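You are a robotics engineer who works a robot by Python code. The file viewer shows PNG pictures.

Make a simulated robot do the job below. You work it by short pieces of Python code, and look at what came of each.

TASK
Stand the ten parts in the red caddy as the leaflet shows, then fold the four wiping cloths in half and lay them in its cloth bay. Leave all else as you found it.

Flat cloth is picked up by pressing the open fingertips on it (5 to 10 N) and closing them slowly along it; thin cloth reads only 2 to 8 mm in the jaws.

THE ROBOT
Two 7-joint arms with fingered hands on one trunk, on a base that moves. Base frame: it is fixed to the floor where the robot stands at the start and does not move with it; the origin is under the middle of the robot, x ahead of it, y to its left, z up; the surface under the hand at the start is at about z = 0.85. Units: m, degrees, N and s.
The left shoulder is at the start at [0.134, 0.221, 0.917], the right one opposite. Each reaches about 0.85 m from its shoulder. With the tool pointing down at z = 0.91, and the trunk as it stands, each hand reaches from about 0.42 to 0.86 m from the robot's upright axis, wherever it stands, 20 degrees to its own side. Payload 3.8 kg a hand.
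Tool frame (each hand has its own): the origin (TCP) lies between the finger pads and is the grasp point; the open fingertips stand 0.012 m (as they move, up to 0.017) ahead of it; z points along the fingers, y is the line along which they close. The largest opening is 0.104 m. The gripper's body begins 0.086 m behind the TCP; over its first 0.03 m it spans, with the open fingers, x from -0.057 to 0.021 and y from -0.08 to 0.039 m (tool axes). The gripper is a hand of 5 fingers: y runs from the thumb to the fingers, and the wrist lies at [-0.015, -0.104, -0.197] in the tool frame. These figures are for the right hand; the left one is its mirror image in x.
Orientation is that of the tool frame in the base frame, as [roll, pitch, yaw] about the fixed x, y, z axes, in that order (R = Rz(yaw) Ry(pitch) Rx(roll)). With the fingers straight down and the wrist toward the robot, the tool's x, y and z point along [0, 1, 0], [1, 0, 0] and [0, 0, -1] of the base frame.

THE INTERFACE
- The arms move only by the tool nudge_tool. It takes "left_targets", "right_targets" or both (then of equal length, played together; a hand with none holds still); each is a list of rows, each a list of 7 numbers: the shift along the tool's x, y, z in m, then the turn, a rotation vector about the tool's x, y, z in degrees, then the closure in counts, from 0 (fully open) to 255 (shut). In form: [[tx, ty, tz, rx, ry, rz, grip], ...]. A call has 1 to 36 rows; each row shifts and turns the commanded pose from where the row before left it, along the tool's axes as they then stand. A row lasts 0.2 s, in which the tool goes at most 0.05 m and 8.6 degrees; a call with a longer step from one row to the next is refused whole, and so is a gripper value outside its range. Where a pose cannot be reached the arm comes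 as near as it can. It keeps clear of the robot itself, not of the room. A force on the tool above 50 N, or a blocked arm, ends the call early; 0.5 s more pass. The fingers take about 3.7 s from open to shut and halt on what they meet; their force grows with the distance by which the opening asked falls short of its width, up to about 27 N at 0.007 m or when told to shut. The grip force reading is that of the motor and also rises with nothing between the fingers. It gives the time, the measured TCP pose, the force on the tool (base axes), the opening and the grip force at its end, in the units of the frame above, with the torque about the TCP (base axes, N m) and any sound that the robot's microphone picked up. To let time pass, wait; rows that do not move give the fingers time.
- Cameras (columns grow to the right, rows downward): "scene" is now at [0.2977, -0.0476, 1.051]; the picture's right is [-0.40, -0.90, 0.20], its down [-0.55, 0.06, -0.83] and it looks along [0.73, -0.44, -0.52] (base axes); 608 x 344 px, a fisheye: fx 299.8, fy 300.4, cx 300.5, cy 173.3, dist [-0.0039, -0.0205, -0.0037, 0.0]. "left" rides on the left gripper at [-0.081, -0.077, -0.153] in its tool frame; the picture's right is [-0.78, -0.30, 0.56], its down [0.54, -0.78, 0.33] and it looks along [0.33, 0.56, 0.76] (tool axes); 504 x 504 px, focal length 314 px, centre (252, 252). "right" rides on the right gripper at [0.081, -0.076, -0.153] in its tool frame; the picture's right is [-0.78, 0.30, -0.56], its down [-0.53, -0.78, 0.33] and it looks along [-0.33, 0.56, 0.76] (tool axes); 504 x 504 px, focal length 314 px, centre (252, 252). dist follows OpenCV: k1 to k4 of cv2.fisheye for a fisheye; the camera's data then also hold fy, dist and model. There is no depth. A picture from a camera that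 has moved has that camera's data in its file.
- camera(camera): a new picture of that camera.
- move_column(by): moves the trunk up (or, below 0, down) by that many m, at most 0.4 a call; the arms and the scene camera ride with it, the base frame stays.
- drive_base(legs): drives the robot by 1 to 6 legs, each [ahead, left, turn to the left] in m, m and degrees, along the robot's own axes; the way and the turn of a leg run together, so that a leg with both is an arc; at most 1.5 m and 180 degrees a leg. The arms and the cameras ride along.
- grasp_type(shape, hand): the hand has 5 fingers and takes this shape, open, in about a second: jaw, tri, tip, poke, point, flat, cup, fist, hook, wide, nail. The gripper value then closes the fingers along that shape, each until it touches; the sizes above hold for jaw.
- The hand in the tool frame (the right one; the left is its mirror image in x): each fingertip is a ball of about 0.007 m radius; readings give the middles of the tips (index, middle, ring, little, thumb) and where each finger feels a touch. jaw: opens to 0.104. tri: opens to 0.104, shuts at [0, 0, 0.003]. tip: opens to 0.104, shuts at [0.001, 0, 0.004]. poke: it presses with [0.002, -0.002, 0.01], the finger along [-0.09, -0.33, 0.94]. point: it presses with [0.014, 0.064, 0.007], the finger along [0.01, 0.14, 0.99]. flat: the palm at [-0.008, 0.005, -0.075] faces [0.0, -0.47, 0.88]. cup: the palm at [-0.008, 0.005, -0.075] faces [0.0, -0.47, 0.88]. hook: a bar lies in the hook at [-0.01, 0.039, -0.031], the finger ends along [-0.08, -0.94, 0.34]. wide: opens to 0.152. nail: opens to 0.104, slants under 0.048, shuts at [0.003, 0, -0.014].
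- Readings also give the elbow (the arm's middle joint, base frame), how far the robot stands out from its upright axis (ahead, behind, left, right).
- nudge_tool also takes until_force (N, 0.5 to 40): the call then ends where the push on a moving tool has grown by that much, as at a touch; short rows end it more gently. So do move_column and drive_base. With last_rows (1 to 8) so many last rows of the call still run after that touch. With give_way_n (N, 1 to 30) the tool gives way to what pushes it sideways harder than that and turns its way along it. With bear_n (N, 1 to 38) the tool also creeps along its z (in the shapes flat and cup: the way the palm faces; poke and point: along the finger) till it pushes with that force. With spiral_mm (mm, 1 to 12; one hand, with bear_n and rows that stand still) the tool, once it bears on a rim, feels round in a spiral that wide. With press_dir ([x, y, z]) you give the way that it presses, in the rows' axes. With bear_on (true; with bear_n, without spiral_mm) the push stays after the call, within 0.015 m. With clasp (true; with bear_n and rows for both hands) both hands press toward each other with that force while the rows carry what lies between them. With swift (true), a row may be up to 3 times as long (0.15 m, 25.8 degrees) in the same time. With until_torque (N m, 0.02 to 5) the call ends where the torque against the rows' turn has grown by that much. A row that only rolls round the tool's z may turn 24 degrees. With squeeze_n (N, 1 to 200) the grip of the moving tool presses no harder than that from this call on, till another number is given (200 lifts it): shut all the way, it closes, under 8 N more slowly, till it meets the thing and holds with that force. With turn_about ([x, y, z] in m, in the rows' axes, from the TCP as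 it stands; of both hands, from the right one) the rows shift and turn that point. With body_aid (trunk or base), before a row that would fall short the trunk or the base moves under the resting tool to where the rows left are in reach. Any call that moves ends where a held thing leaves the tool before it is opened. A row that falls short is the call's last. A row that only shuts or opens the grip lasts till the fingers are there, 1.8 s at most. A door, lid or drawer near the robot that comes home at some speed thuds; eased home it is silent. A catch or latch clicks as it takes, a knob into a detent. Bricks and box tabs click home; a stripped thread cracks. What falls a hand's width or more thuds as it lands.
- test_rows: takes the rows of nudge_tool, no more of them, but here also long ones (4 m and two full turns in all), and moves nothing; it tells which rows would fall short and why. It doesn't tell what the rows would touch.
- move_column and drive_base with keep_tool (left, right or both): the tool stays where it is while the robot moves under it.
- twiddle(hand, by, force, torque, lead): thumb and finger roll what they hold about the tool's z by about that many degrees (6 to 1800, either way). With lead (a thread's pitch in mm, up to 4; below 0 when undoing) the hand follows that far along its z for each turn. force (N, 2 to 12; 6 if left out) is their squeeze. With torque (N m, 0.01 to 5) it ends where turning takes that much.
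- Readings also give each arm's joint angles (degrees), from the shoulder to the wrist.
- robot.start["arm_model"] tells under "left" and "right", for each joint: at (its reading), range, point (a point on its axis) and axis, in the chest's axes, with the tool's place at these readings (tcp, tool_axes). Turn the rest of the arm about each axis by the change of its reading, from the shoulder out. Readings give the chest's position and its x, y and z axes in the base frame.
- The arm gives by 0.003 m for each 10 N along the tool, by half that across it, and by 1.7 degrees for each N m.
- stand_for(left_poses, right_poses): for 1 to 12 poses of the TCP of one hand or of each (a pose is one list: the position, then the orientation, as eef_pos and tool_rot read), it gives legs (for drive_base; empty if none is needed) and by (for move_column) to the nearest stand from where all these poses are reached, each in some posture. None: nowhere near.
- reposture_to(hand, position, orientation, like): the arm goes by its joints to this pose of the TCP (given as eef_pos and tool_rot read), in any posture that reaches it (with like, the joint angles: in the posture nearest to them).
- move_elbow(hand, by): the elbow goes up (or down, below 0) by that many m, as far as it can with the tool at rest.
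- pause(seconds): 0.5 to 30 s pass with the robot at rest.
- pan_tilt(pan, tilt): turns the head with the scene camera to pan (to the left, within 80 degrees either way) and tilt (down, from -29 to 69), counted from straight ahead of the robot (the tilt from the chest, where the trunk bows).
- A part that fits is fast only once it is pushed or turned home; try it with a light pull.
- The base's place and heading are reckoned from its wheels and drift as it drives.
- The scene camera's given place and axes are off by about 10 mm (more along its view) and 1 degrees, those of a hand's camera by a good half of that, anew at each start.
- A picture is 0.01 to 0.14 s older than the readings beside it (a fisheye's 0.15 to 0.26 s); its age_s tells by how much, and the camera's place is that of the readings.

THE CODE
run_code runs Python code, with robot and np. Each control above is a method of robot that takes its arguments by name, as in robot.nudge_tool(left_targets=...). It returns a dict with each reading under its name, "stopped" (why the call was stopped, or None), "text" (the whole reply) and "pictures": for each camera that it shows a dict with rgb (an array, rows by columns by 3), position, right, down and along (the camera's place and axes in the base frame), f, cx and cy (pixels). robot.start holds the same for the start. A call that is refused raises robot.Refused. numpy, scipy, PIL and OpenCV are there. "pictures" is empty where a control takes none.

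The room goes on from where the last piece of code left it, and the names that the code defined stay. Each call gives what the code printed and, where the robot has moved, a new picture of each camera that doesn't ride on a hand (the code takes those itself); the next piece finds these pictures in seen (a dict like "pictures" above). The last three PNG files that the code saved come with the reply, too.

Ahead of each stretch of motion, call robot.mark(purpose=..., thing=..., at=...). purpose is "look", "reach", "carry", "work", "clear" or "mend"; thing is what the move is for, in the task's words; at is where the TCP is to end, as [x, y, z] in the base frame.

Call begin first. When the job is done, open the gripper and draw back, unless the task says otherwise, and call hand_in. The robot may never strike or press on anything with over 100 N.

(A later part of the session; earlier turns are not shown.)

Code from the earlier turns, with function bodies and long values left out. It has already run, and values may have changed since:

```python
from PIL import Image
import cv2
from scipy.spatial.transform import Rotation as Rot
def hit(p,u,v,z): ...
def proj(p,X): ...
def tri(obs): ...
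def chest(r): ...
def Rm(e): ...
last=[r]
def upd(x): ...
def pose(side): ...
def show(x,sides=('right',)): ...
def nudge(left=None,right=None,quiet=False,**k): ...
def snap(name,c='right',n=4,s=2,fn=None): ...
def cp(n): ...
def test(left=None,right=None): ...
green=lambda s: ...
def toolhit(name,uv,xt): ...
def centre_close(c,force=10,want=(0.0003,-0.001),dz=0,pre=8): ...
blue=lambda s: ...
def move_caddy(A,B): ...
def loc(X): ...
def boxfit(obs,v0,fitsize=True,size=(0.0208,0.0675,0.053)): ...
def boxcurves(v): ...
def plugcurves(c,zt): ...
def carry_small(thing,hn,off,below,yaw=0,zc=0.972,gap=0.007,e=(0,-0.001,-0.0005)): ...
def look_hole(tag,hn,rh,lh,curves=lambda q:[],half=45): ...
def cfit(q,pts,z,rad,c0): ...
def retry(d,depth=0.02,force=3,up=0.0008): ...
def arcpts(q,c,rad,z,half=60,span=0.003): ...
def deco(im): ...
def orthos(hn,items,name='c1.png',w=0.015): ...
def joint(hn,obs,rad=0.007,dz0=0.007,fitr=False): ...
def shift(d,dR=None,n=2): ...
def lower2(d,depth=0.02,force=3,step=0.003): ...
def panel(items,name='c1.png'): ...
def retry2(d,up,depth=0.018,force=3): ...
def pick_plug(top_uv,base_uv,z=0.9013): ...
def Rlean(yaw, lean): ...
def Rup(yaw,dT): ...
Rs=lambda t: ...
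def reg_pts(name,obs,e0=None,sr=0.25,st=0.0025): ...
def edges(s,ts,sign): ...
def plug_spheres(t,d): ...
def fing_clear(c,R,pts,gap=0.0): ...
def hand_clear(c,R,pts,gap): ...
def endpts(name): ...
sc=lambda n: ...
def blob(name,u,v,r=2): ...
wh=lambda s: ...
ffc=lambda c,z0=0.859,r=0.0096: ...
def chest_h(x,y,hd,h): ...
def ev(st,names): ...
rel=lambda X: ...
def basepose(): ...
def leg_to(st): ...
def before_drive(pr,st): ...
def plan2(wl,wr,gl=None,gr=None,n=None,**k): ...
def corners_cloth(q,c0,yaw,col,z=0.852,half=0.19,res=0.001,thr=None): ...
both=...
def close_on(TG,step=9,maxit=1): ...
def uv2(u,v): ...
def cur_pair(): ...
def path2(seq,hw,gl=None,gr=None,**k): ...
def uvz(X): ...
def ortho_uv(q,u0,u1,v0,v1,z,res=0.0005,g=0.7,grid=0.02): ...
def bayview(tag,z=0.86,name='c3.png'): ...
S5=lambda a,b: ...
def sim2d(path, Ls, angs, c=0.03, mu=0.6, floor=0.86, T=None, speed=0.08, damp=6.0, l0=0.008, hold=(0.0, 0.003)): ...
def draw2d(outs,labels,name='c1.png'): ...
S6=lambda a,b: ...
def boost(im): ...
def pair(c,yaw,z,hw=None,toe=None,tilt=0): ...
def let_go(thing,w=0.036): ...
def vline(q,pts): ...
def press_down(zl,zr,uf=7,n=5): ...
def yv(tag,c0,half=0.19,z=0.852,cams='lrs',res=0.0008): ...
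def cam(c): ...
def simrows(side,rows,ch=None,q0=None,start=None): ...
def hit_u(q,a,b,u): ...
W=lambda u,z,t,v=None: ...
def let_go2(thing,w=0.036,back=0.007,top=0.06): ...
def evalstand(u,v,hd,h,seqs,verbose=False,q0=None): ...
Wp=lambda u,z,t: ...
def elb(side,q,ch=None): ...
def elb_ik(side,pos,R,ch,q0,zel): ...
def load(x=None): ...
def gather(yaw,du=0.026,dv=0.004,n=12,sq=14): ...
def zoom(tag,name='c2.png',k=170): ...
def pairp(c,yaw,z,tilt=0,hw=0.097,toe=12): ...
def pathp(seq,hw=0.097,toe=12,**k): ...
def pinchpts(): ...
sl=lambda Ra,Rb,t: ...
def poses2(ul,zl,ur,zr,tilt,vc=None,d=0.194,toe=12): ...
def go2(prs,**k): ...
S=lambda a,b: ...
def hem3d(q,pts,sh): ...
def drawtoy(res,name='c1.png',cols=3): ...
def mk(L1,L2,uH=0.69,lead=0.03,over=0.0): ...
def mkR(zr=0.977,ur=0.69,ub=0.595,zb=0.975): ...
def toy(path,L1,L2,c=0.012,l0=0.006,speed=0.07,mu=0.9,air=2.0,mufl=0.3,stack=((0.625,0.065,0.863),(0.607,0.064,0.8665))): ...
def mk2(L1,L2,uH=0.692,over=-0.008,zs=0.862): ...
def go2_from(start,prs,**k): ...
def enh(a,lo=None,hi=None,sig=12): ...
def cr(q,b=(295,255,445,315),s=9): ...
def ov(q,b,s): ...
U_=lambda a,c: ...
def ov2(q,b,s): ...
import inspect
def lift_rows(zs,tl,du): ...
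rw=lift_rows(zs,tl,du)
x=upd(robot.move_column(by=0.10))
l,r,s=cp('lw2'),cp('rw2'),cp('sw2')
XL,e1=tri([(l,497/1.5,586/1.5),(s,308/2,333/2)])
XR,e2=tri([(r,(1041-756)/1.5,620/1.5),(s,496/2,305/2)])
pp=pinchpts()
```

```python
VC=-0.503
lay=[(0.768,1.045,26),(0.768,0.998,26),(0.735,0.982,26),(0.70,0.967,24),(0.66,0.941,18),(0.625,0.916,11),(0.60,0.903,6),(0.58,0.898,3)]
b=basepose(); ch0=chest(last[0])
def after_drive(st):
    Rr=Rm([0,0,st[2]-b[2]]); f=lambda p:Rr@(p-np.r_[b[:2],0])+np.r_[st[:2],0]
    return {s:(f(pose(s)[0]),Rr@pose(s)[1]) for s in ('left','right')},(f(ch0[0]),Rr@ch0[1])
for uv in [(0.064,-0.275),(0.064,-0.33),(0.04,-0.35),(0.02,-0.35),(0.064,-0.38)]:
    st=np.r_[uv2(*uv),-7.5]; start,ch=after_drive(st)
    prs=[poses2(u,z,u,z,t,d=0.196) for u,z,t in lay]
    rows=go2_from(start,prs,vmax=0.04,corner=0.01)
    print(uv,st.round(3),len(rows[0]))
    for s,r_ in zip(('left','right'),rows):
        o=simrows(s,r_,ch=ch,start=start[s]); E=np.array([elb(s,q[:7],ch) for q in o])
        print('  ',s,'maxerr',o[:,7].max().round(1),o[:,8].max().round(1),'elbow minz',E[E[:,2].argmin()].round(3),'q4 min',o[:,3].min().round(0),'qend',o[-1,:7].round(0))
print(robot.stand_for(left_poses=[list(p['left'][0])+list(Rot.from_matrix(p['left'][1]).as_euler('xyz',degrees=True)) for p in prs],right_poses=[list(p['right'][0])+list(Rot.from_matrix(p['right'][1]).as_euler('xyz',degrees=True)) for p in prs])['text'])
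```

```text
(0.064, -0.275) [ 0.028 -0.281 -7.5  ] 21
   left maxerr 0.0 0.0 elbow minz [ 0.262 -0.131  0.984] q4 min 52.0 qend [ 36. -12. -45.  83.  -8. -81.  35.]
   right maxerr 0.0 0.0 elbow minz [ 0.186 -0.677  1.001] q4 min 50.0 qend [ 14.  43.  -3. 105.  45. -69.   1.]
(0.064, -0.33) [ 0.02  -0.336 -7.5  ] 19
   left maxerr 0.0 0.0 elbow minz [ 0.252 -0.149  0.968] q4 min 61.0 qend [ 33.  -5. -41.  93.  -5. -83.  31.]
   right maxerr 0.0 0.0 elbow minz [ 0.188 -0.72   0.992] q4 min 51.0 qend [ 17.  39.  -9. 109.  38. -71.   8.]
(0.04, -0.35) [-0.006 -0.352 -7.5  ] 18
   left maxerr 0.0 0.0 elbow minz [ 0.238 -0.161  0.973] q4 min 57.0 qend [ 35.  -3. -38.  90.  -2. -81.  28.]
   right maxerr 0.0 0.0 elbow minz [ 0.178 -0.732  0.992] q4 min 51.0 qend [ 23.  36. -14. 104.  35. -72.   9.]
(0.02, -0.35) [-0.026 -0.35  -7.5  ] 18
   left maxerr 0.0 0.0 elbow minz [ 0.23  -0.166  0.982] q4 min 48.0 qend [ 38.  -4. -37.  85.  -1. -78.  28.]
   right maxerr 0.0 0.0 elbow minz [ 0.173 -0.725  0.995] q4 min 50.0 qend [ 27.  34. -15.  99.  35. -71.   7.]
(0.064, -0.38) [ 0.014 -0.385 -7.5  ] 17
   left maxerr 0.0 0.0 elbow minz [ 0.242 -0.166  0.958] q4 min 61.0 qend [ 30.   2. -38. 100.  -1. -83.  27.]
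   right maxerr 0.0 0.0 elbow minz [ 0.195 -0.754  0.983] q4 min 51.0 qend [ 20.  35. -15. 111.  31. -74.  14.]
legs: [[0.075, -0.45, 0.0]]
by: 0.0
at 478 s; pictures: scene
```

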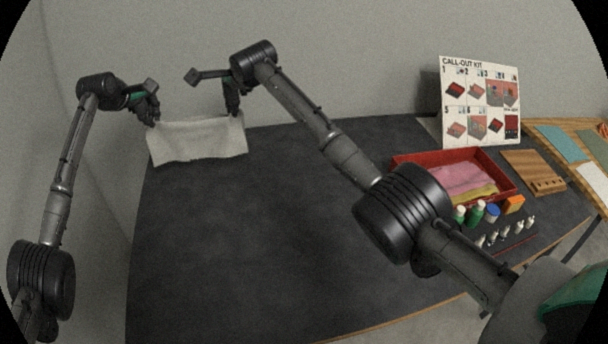

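```python
st=np.r_[uv2(0.060,-0.285),-7.5]; leg=leg_to(st); print(leg)
robot.mark(purpose='carry',thing='white wiping cloth',at=np.r_[uv2(0.58,-0.60),0.898].tolist())
x=upd(robot.drive_base(legs=[leg])); show(x,('left','right')); print(basepose())
both('w3'); snap('sw3','scene',n=3,s=2)
prs=[poses2(u,z,u,z,t,d=0.196) for u,z,t in lay]
print({s:uvz(p) for s,p in pinchpts().items()})
```

```text
[-0.0030645721498180644, -0.34458335367950144, 0.09999999999999964]
t 481.0 stopped: None
left [0.7814, -0.1878, 1.0264] [166.5, 0.2, 71.4] F [0.2, -0.1, -0.3] T [0.01, 0.02, 0.0] w 0.0067 gf 13.4 q [63.0, 13.4, -19.6, 59.8, 27.1, -63.3, -1.2]
right [0.7539, -0.383, 1.0286] [166.5, 0.1, 93.6] F [0.1, 0.1, -0.4] T [-0.01, -0.02, -0.02] w 0.0 gf 14.5 q [69.9, -4.2, -31.5, 49.0, 13.2, -60.6, 18.7]
  stops so far : 1
[ 0.0191 -0.2883 -7.    ]
{'left': array([ 0.8021, -0.0848,  1.0271]), 'right': array([ 0.7927, -0.2823,  1.0274])}
at 482 s; pictures: scene, c1.png, scene.png
```

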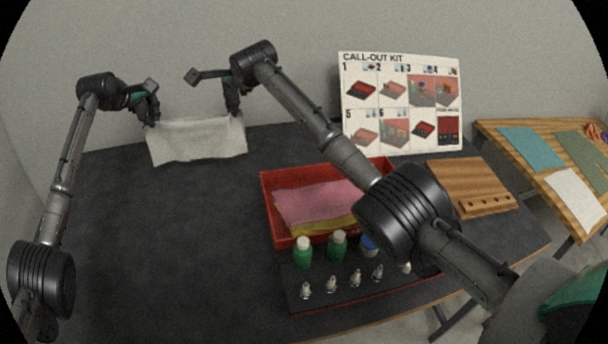

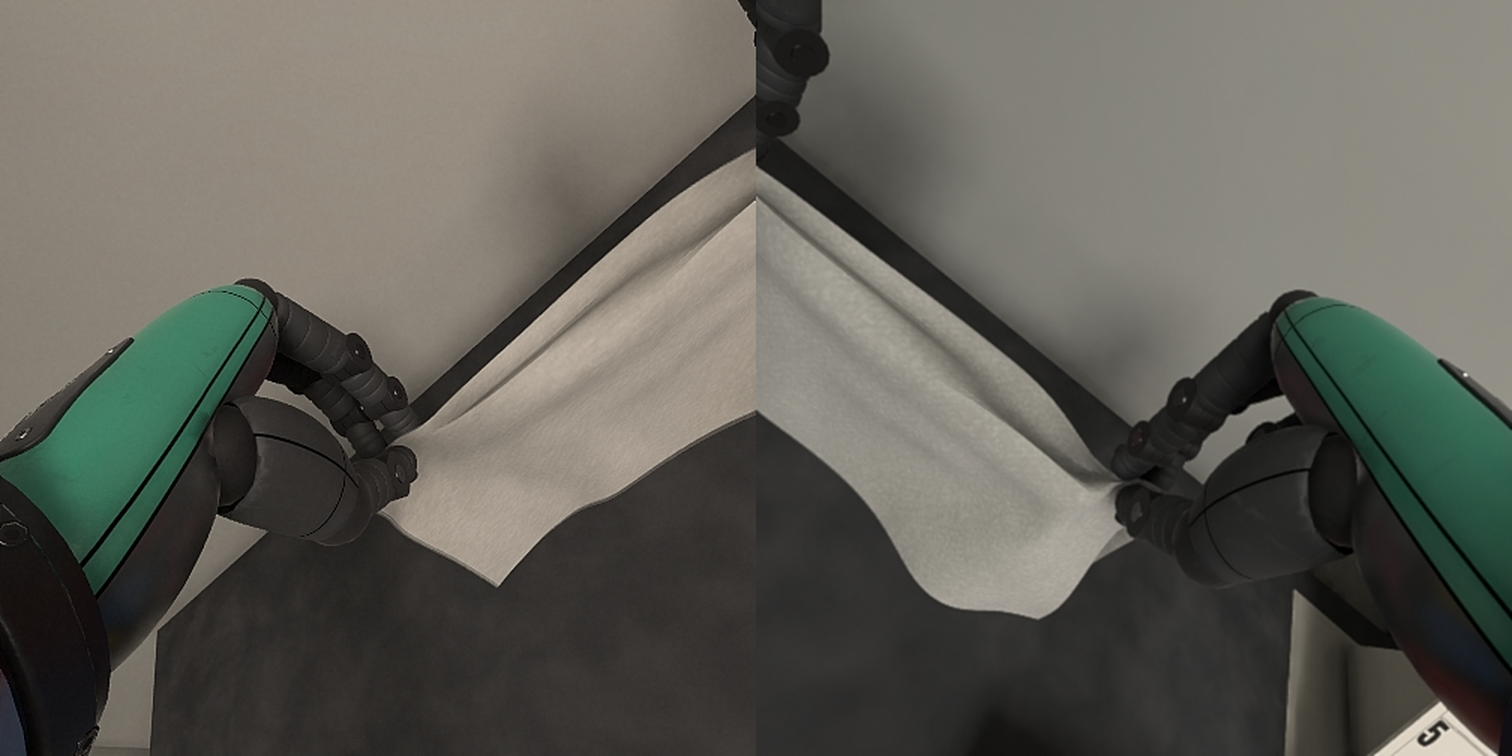

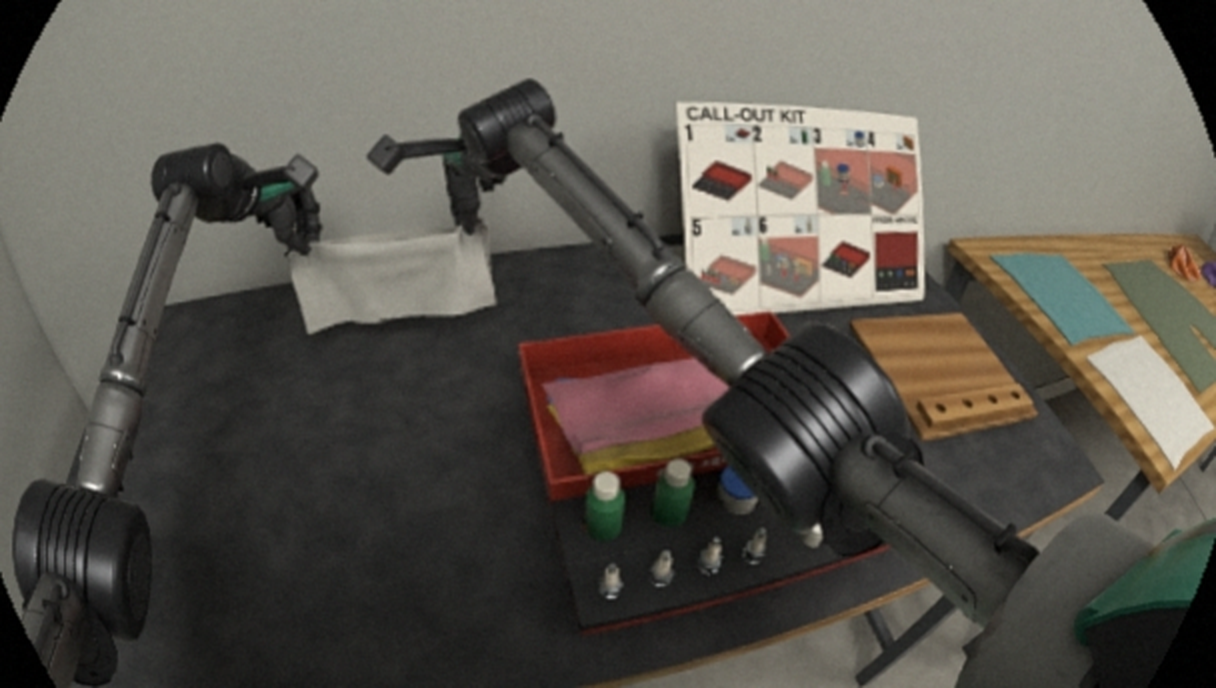

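```python
s=cp('sw3')
for nm,(a,b_),z in [('BL',(520,343),0.905),('BR',(775,313),0.905),('FL',(549,486),0.905),('leaf BR',(923,299),0.85)]:
    print(nm,uvz(hit(s,a/2,b_/2,z)).round(4))
# overlay of the known bay
im=cv2.resize(s['rgb'],None,fx=4,fy=4,interpolation=cv2.INTER_CUBIC).copy()
def poly(pts,col):
    for a,b_ in zip(pts,pts[1:]+pts[:1]):
        X=np.array([np.r_[uv2(*(np.array(a[:2])*(1-t)+np.array(b_[:2])*t)),a[2]] for t in np.linspace(0,1,20)])
        for q in proj(s,X): cv2.circle(im,(int(q[0]*4+1.5),int(q[1]*4+1.5)),2,col,-1)
poly([(0.520,-0.343,0.905),(0.714,-0.343,0.905),(0.714,-0.664,0.905),(0.520,-0.664,0.905)],(0,255,255))
Image.fromarray(im[500:1300,900:1900]).save('c2.png')
wp=[poses2(0.772,1.045,0.772,1.045,22,vc=-0.30,d=0.196),poses2(0.762,1.045,0.762,1.045,26,d=0.196)]
L,R=go2(wp,vmax=0.03,corner=0.04); print(len(L)); test(L,R)
for s_,r_ in (('left',L),('right',R)):
    o=simrows(s_,r_); E=np.array([elb(s_,q[:7]) for q in o]); print(s_,o[:,7].max(),E[[0,len(E)//2,-1]].round(3))
```

```text
BL [ 0.7177 -0.3325  0.905 ]
BR [ 0.715  -0.6613  0.905 ]
FL [ 0.509  -0.3337  0.905 ]
leaf BR [ 0.7708 -0.9914  0.85  ]
16
TEST: every row is in reach
left 1.4624995782504435e-05 [[ 0.348 -0.     1.084]
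 [ 0.336 -0.071  1.051]
 [ 0.339 -0.154  1.087]]
right 2.3886106963509144e-05 [[ 0.367 -0.466  1.112]
 [ 0.318 -0.593  1.047]
 [ 0.289 -0.651  1.052]]
at 482 s; pictures: scene, c2.png
```

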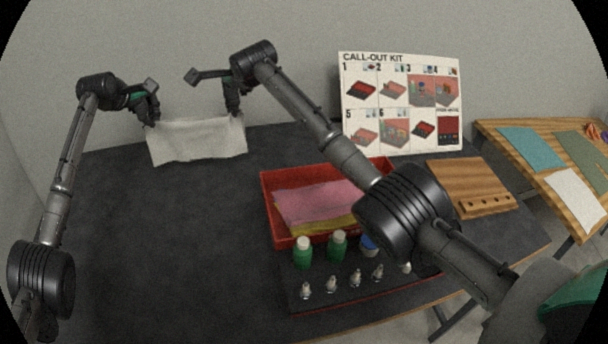

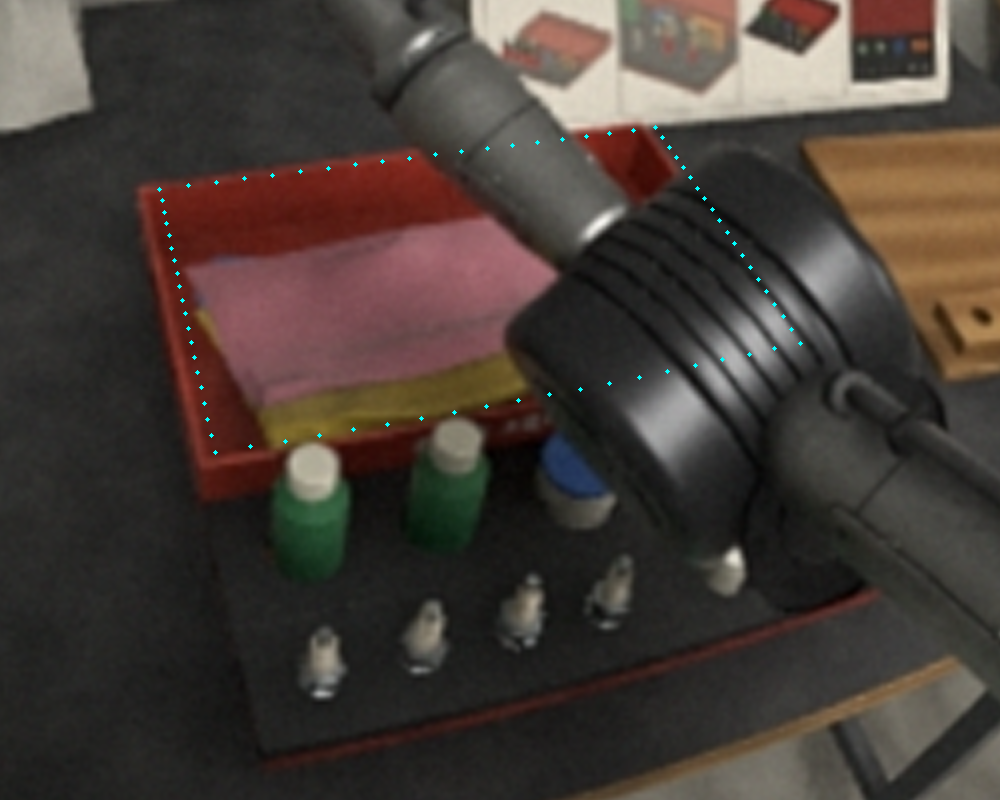

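```python
VC=-0.499
wp=[poses2(0.775,1.043,0.775,1.043,21,vc=-0.30,d=0.196),poses2(0.766,1.043,0.766,1.043,26,vc=-0.47,d=0.196),poses2(0.766,1.02,0.766,1.02,26,d=0.196)]
L,R=go2(wp,vmax=0.028,corner=0.025); print(len(L))
if test(L,R):
    x=nudge(L,R); both('w4'); snap('sw4','scene',n=3,s=2)
    print({s:uvz(p) for s,p in pinchpts().items()})
```

```text
17
TEST: every row is in reach
t 486.5 stopped: None
left [0.7041, -0.4976, 1.0182] [154.1, 0.1, 70.3] F [0.6, -0.1, -0.4] T [0.01, 0.03, -0.03] w 0.0053 gf 14.4 q [72.4, -5.2, -62.2, 54.1, 9.8, -51.7, 51.4]
right [0.6858, -0.692, 1.0221] [153.9, 0.0, 94.7] F [0.0, 0.1, -0.4] T [-0.03, -0.03, -0.04] w 0.0 gf 13.8 q [48.4, 36.2, -19.0, 75.4, 48.5, -48.0, -6.7]
  left joints allow a turn about the tool's z of : [60.0, -40.0]
  right joints allow a turn about the tool's z of : [130.0, -60.0]
  stops so far : 1
{'left': array([ 0.7657, -0.402 ,  1.0195]), 'right': array([ 0.7659, -0.5975,  1.0199])}
at 487 s; pictures: scene, c1.png, scene.png
```

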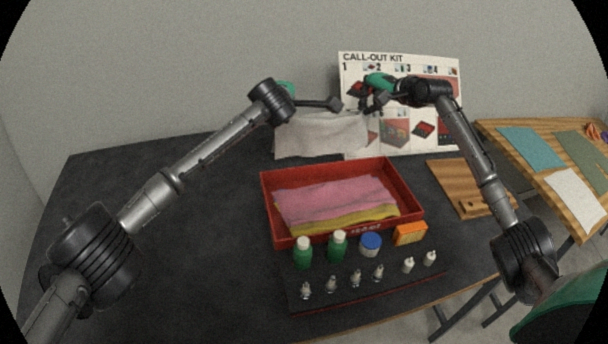

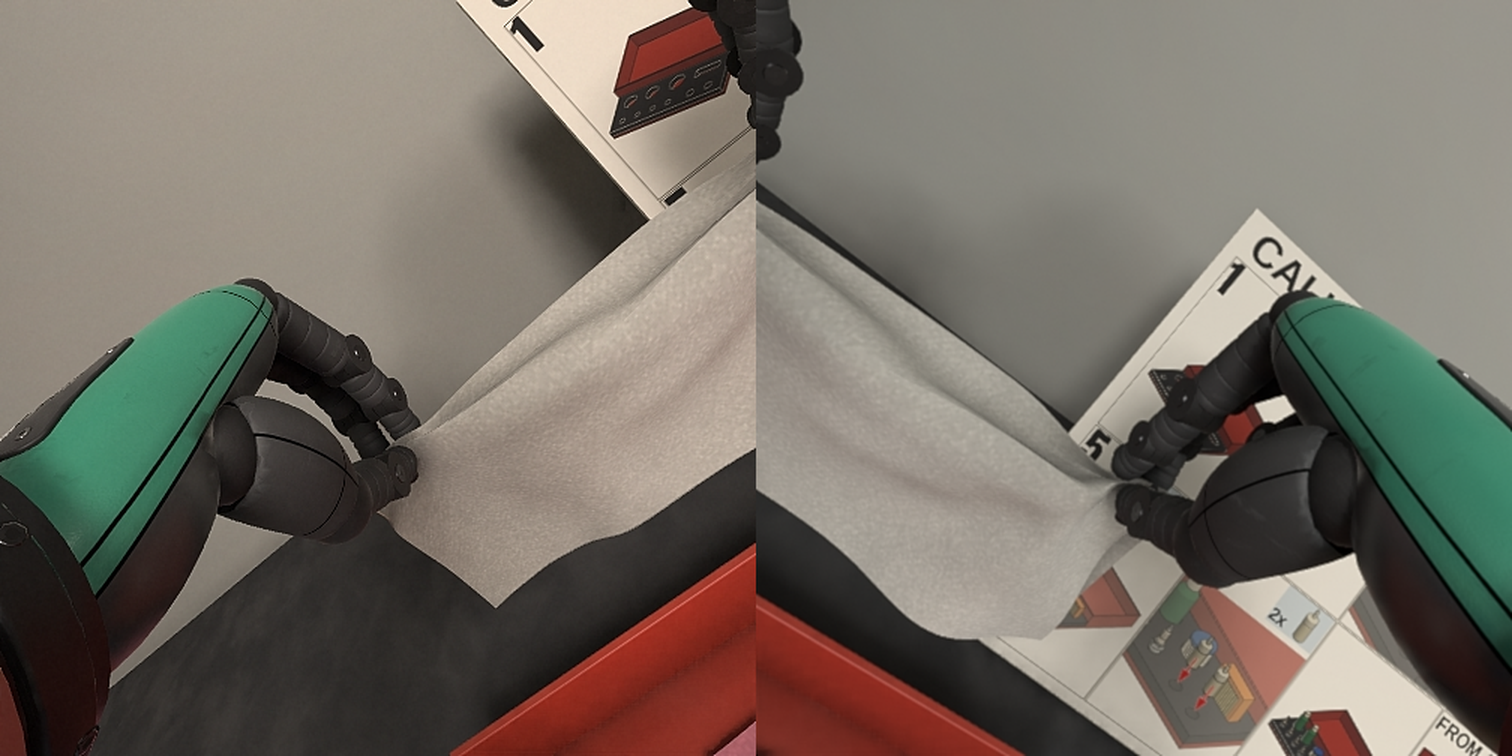

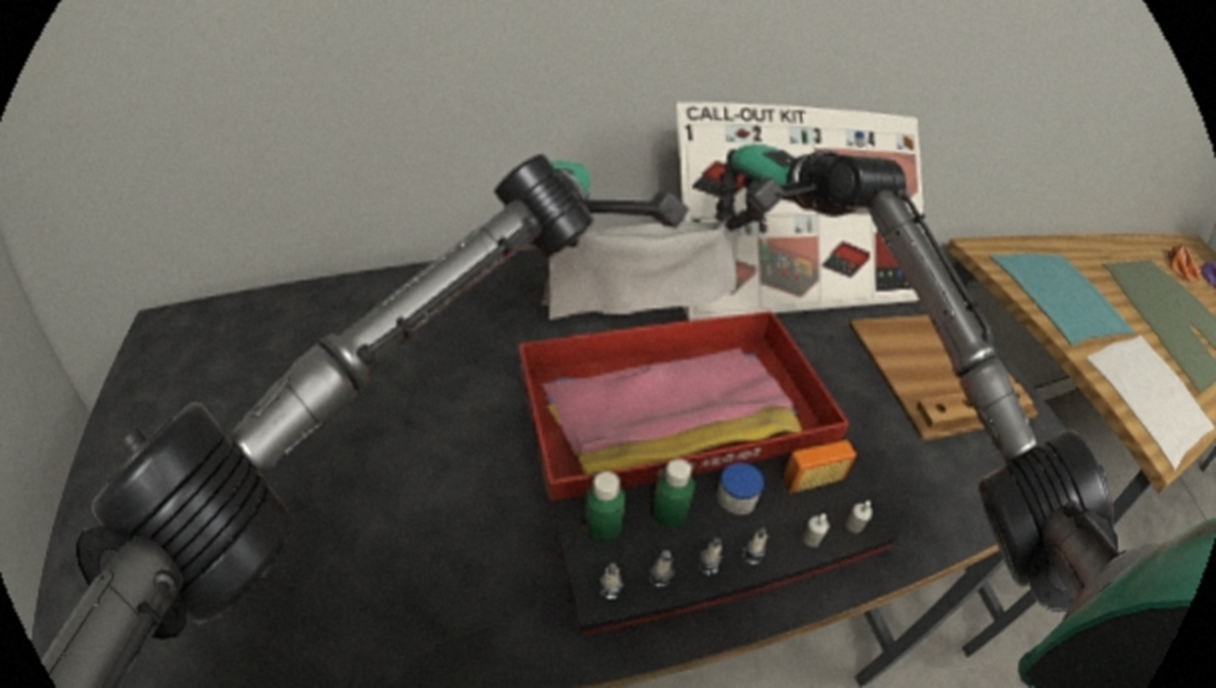

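```python
l,r,s=cp('lw4'),cp('rw4'),cp('sw4')
XL,e1=tri([(l,496/1.5,606/1.5),(s,550/2,319/2)]); XR,e2=tri([(r,(1042-756)/1.5,638/1.5),(s,733/2,293/2)])
print('corners',uvz(XL),e1,uvz(XR),e2)
for nm,q,(a,b_) in [('rim l',l,(451/1.5,753/1.5)),('rim l',l,(754/1.5,546/1.5)),('rim r',r,(2/1.5,598/1.5)),('rim r',r,((1018-756)/1.5,754/1.5))]:
    print(nm,uvz(hit(q,a,b_,0.905)).round(4))
Image.fromarray(ortho_uv(s,0.49,0.74,-0.70,-0.31,0.875,res=0.0004)).save('c3.png')
lay=[(0.766,0.997,26),(0.735,0.981,26),(0.70,0.966,24),(0.66,0.940,18),(0.625,0.917,11),(0.60,0.904,6),(0.58,0.898,3)]
L,R=go2([poses2(u,z,u,z,t,d=0.196) for u,z,t in lay],vmax=0.017,corner=0.008); print(len(L)); test(L,R)
for s_,r_ in (('left',L),('right',R)):
    o=simrows(s_,r_); E=np.array([elb(s_,q[:7]) for q in o]); print(s_,o[:,7].max(),E[[0,len(E)//2,-1]].round(3),o[-1,:7].round(0))
```

```text
corners [ 0.7713 -0.376   0.8934] [array([1. , 0.3]), array([-0.2, -0.2])] [ 0.7681 -0.6249  0.9029] [array([-1.1, -1.7]), array([0.6, 0.1])]
rim l [ 0.7183 -0.3309  0.905 ]
rim l [ 0.7206 -0.4875  0.905 ]
rim r [ 0.7159 -0.5126  0.905 ]
rim r [ 0.7182 -0.634   0.905 ]
19
TEST: every row is in reach
left 2.048397234639046e-05 [[ 0.363 -0.112  1.116]
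 [ 0.341 -0.073  1.06 ]
 [ 0.326 -0.07   1.037]] [ 56.   3. -67.  85.  16. -79.  55.]
right 1.8115596889504093e-05 [[ 0.282 -0.667  1.057]
 [ 0.204 -0.703  1.026]
 [ 0.165 -0.729  1.037]] [ 17.  52. -13. 106.  48. -63.  10.]
at 487 s; pictures: scene, c3.png
```

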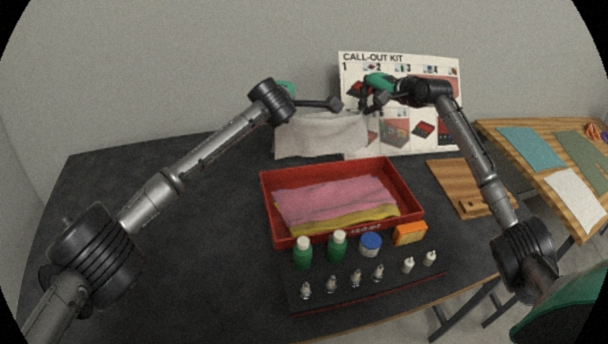

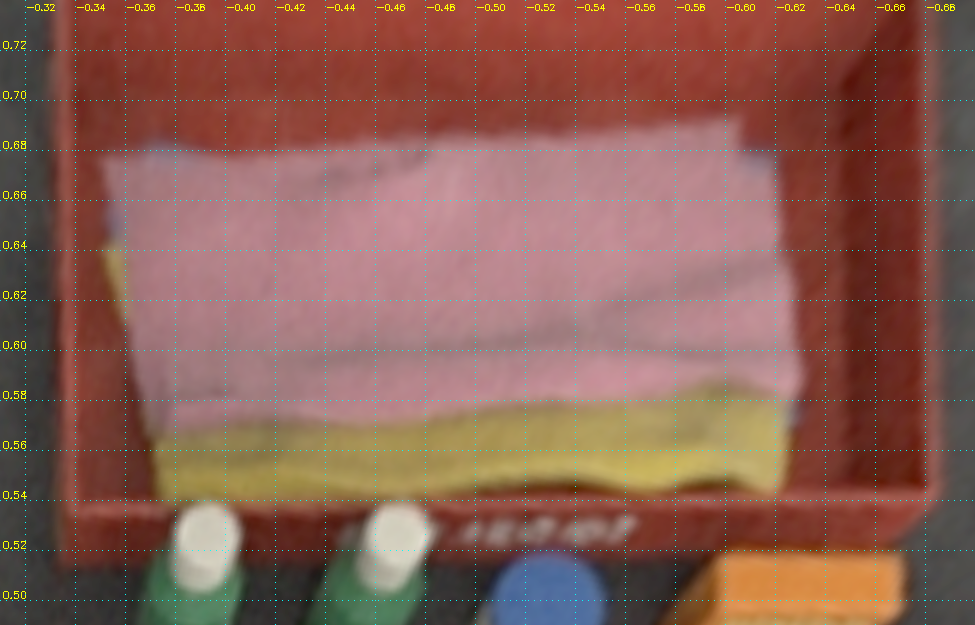

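```python
VC=-0.497
lay=[(0.766,1.002,26),(0.735,0.985,26),(0.70,0.969,24),(0.66,0.942,18),(0.625,0.918,11),(0.60,0.905,6),(0.58,0.899,3)]
L,R=go2([poses2(u,z,u,z,t,d=0.196) for u,z,t in lay],vmax=0.016,corner=0.008); print(len(L))
x=nudge(L,R); both('w5'); snap('sw5','scene',n=3,s=2)
print({s:uvz(p) for s,p in pinchpts().items()})
```

```text
20
t 491.2 stopped: None
left [0.5202, -0.4697, 0.8988] [176.8, -0.1, 70.5] F [0.0, 0.0, -0.7] T [-0.04, -0.04, 0.0] w 0.0053 gf 14.5 q [62.1, 6.3, -74.0, 85.6, 21.7, -77.6, 61.4]
right [0.5021, -0.6644, 0.8993] [177.1, -0.1, 94.3] F [0.3, -0.2, -0.1] T [0.03, 0.01, 0.0] w 0.0 gf 13.7 q [17.6, 51.6, -13.0, 106.2, 47.6, -63.1, 10.7]
  left joints allow a turn about the tool's z of : [110.0, -60.0]
  right joints allow a turn about the tool's z of : [90.0, -170.0]
  stops so far : 1
{'left': array([ 0.58  , -0.3984,  0.899 ]), 'right': array([ 0.5796, -0.5942,  0.899 ])}
at 491 s; pictures: scene, c1.png, scene.png
```

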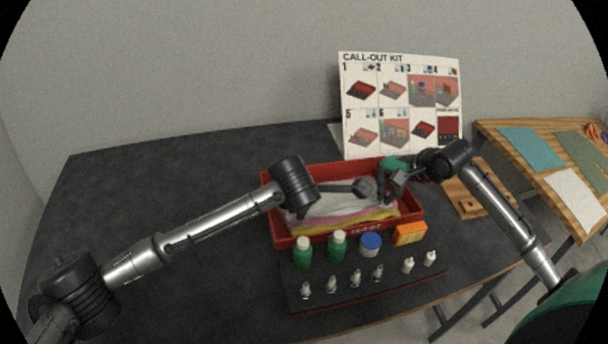

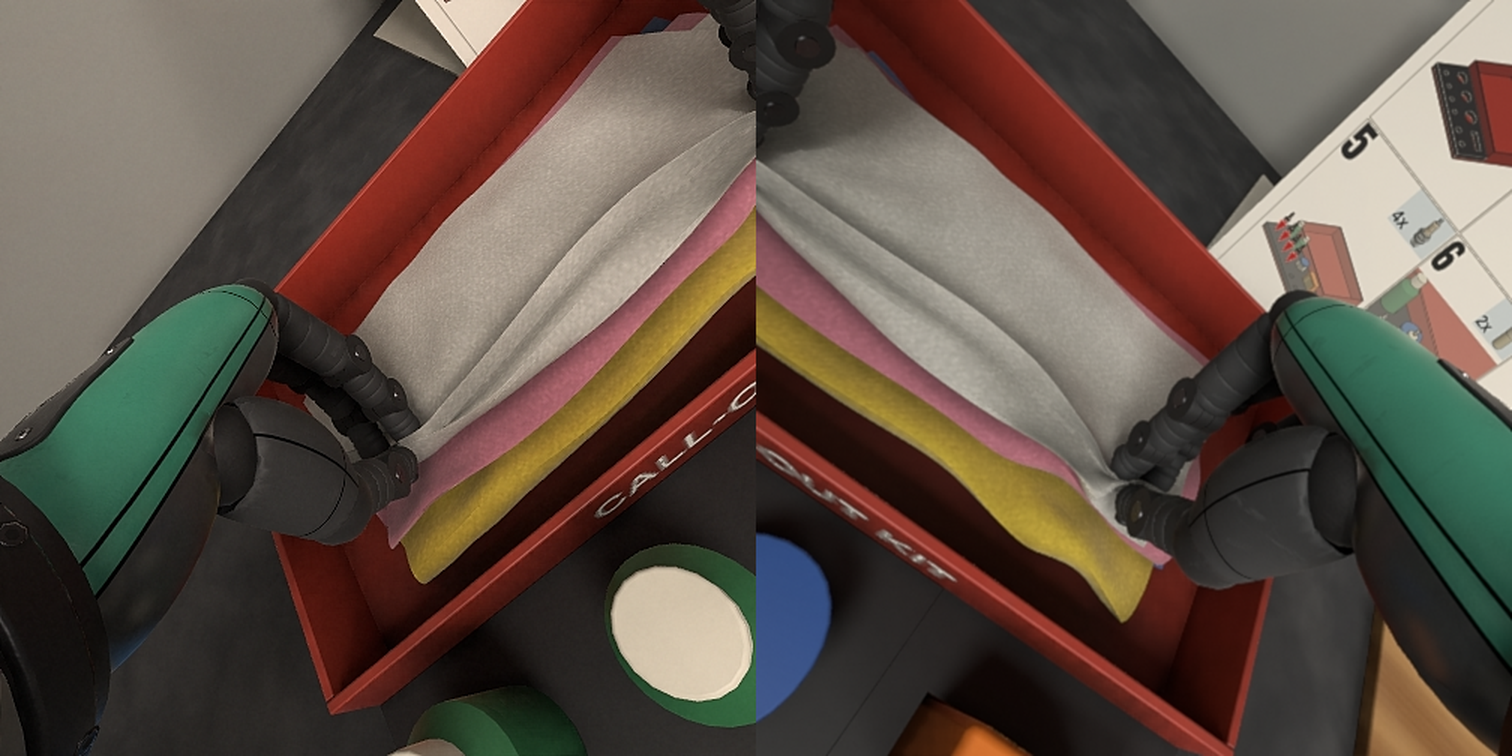

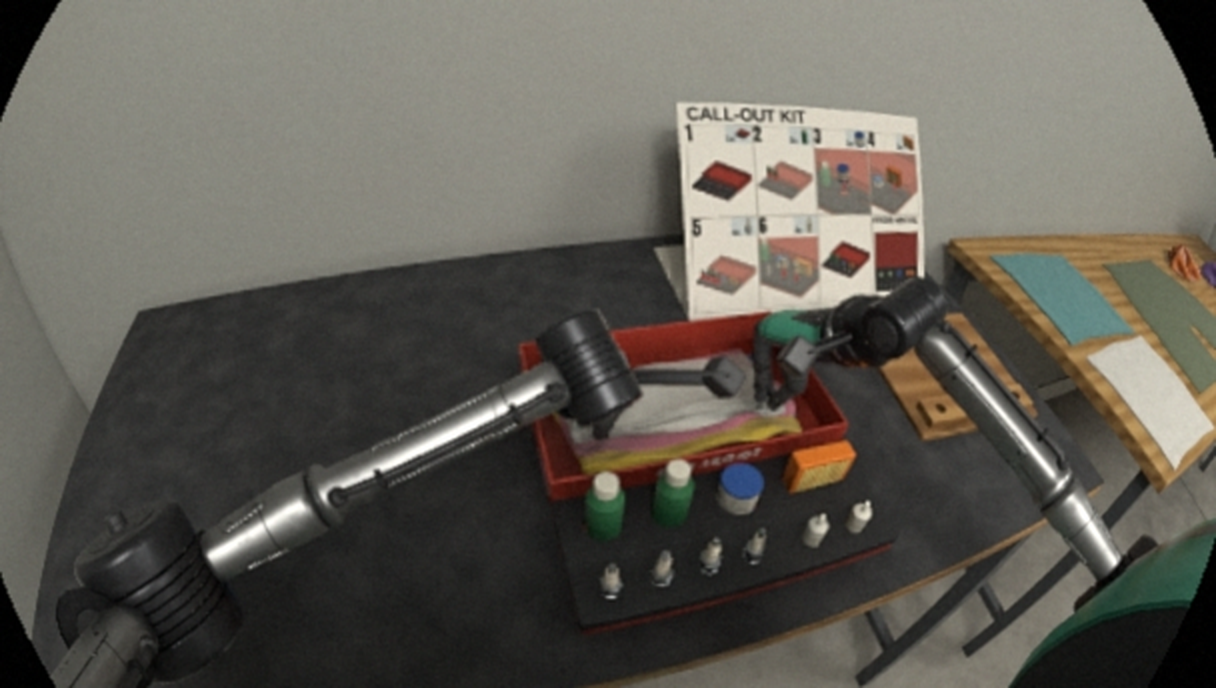

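```python
x=let_go2('white wiping cloth',back=0.005,top=0.085)
both('w6'); snap('sw6','scene',n=3,s=2); bayview('w6',z=0.88)
```

```text
t 494.5 stopped: None
left [0.5142, -0.4695, 0.9841] [176.8, -0.1, 70.4] F [-0.2, 0.1, -0.2] T [0.0, -0.01, -0.02] w 0.0358 gf 0.1 q [68.2, 5.7, -68.9, 90.9, 27.5, -87.2, 59.2]
right [0.4965, -0.6633, 0.9843] [177.1, -0.1, 94.3] F [0.0, 0.0, -0.5] T [0.01, -0.03, -0.01] w 0.0367 gf 0.1 q [24.4, 55.1, -9.9, 111.4, 53.5, -73.8, 13.2]
  left joints allow a turn about the tool's z of : [120.0, -80.0]
  right joints allow a turn about the tool's z of : [70.0, -180.0]
  stops so far : 1
at 494 s; pictures: scene, c1.png, scene.png, c3.png
```

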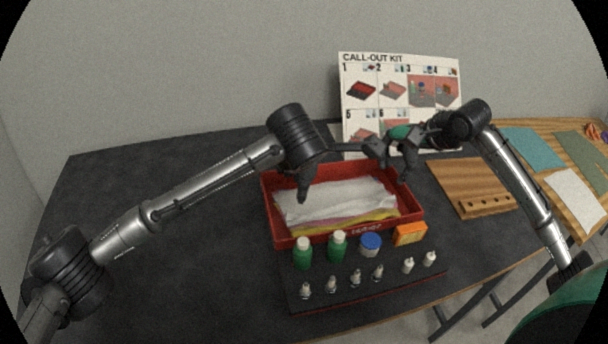

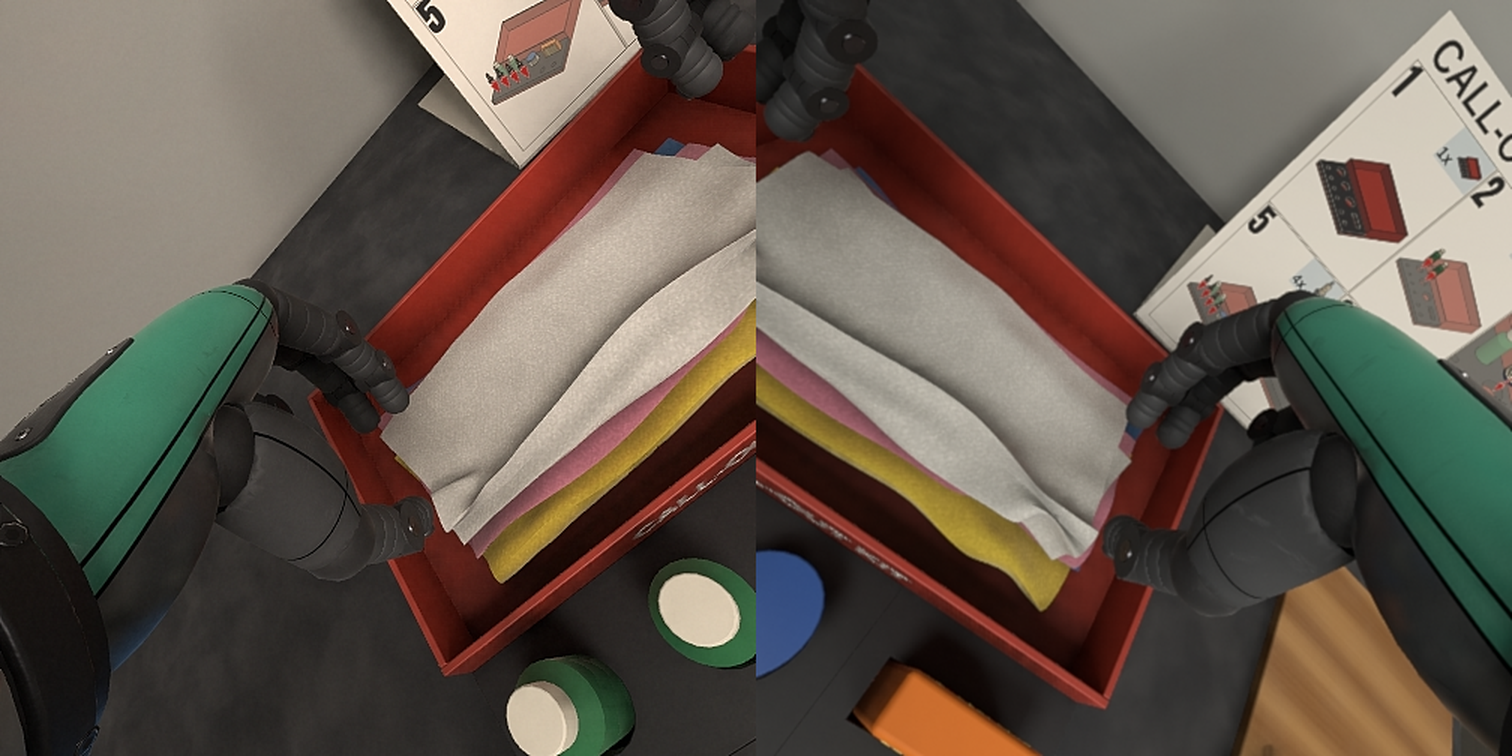

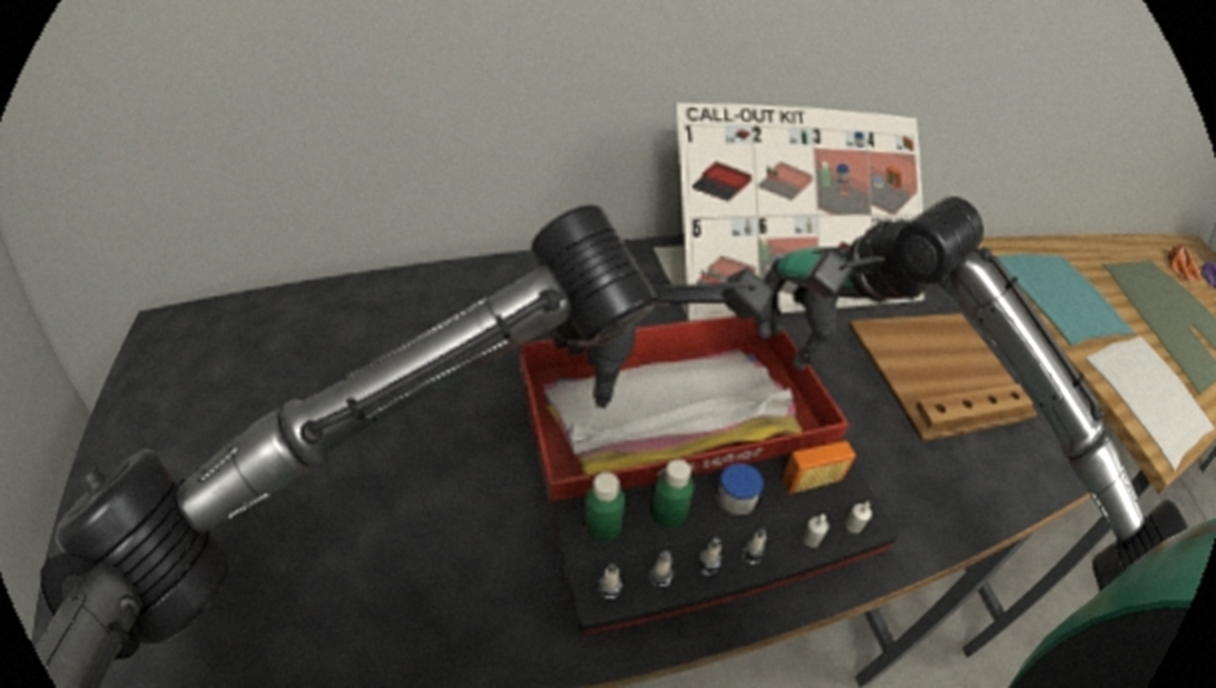

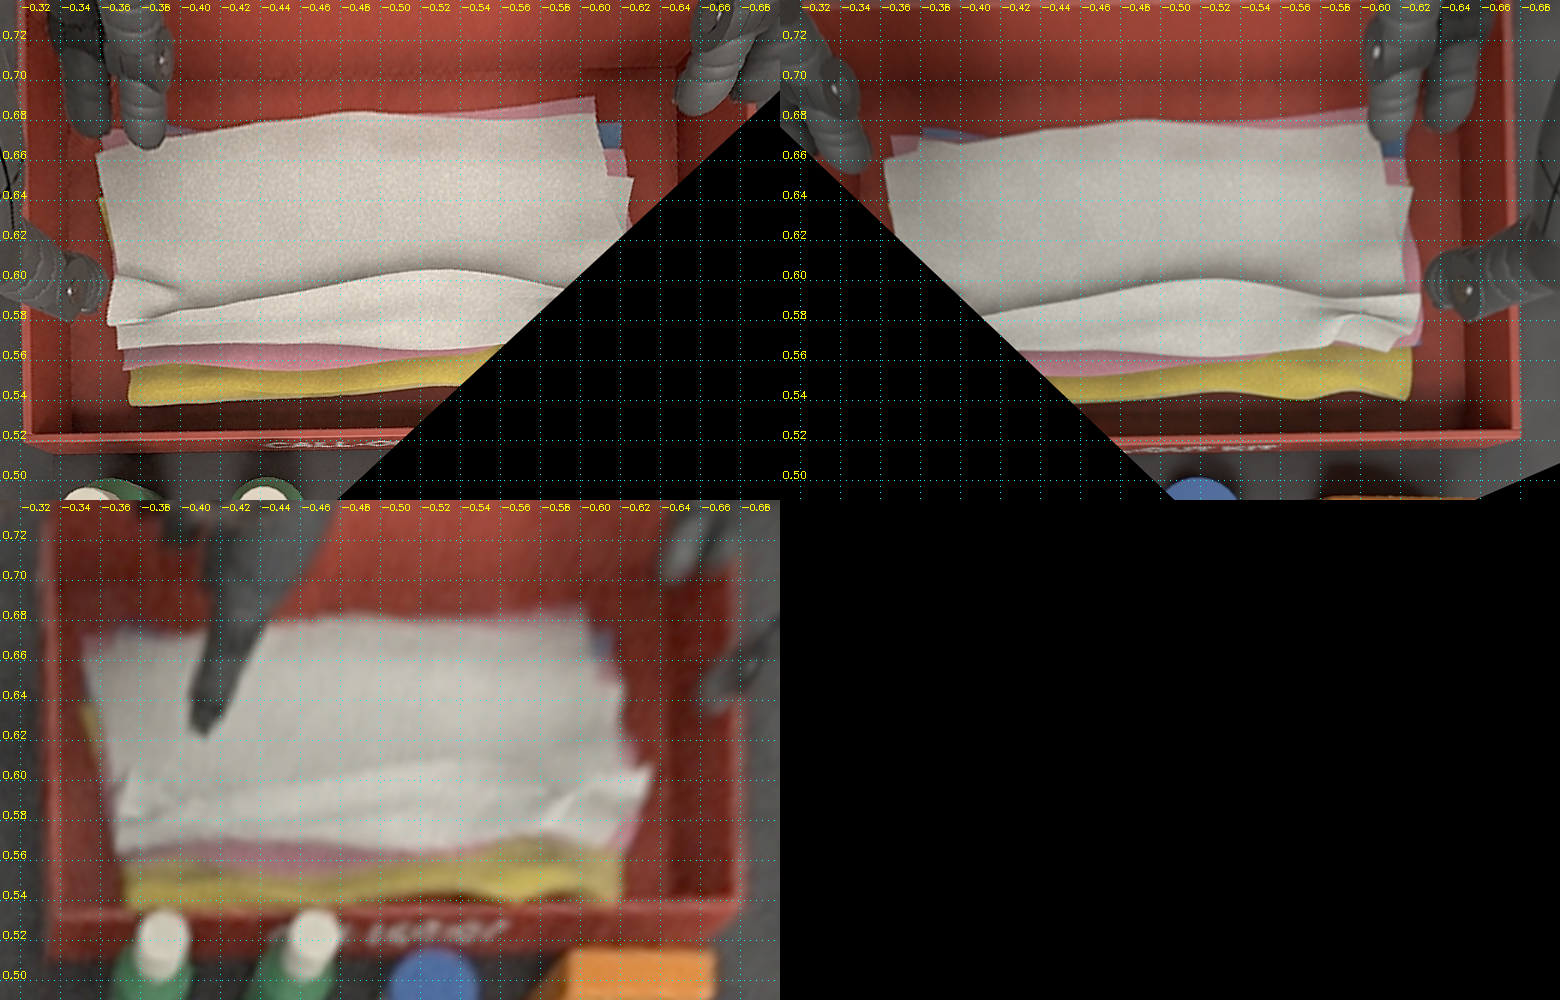

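```python
snap('lw7','left',n=8,s=0); snap('rw7','right',n=8,s=0)
l,r=cp('lw7'),cp('rw7')
def zc(q,x0,y0,w,h,s=6,g=0.8):
    im=q['rgb'][y0:y0+h,x0:x0+w].astype(float); im=(np.clip(im/np.percentile(im,99.5),0,1)**g*255).astype(np.uint8)
    return cv2.resize(im,None,fx=s,fy=s,interpolation=cv2.INTER_CUBIC)
Image.fromarray(np.hstack([zc(l,235,255,130,145),zc(r,160,255,130,145)])).save('c1.png')
Image.fromarray(np.hstack([zc(l,374,70,130,145),zc(r,0,80,130,145)])).save('c2.png')
```

```text
at 494 s; pictures: c1.png, c2.png
```

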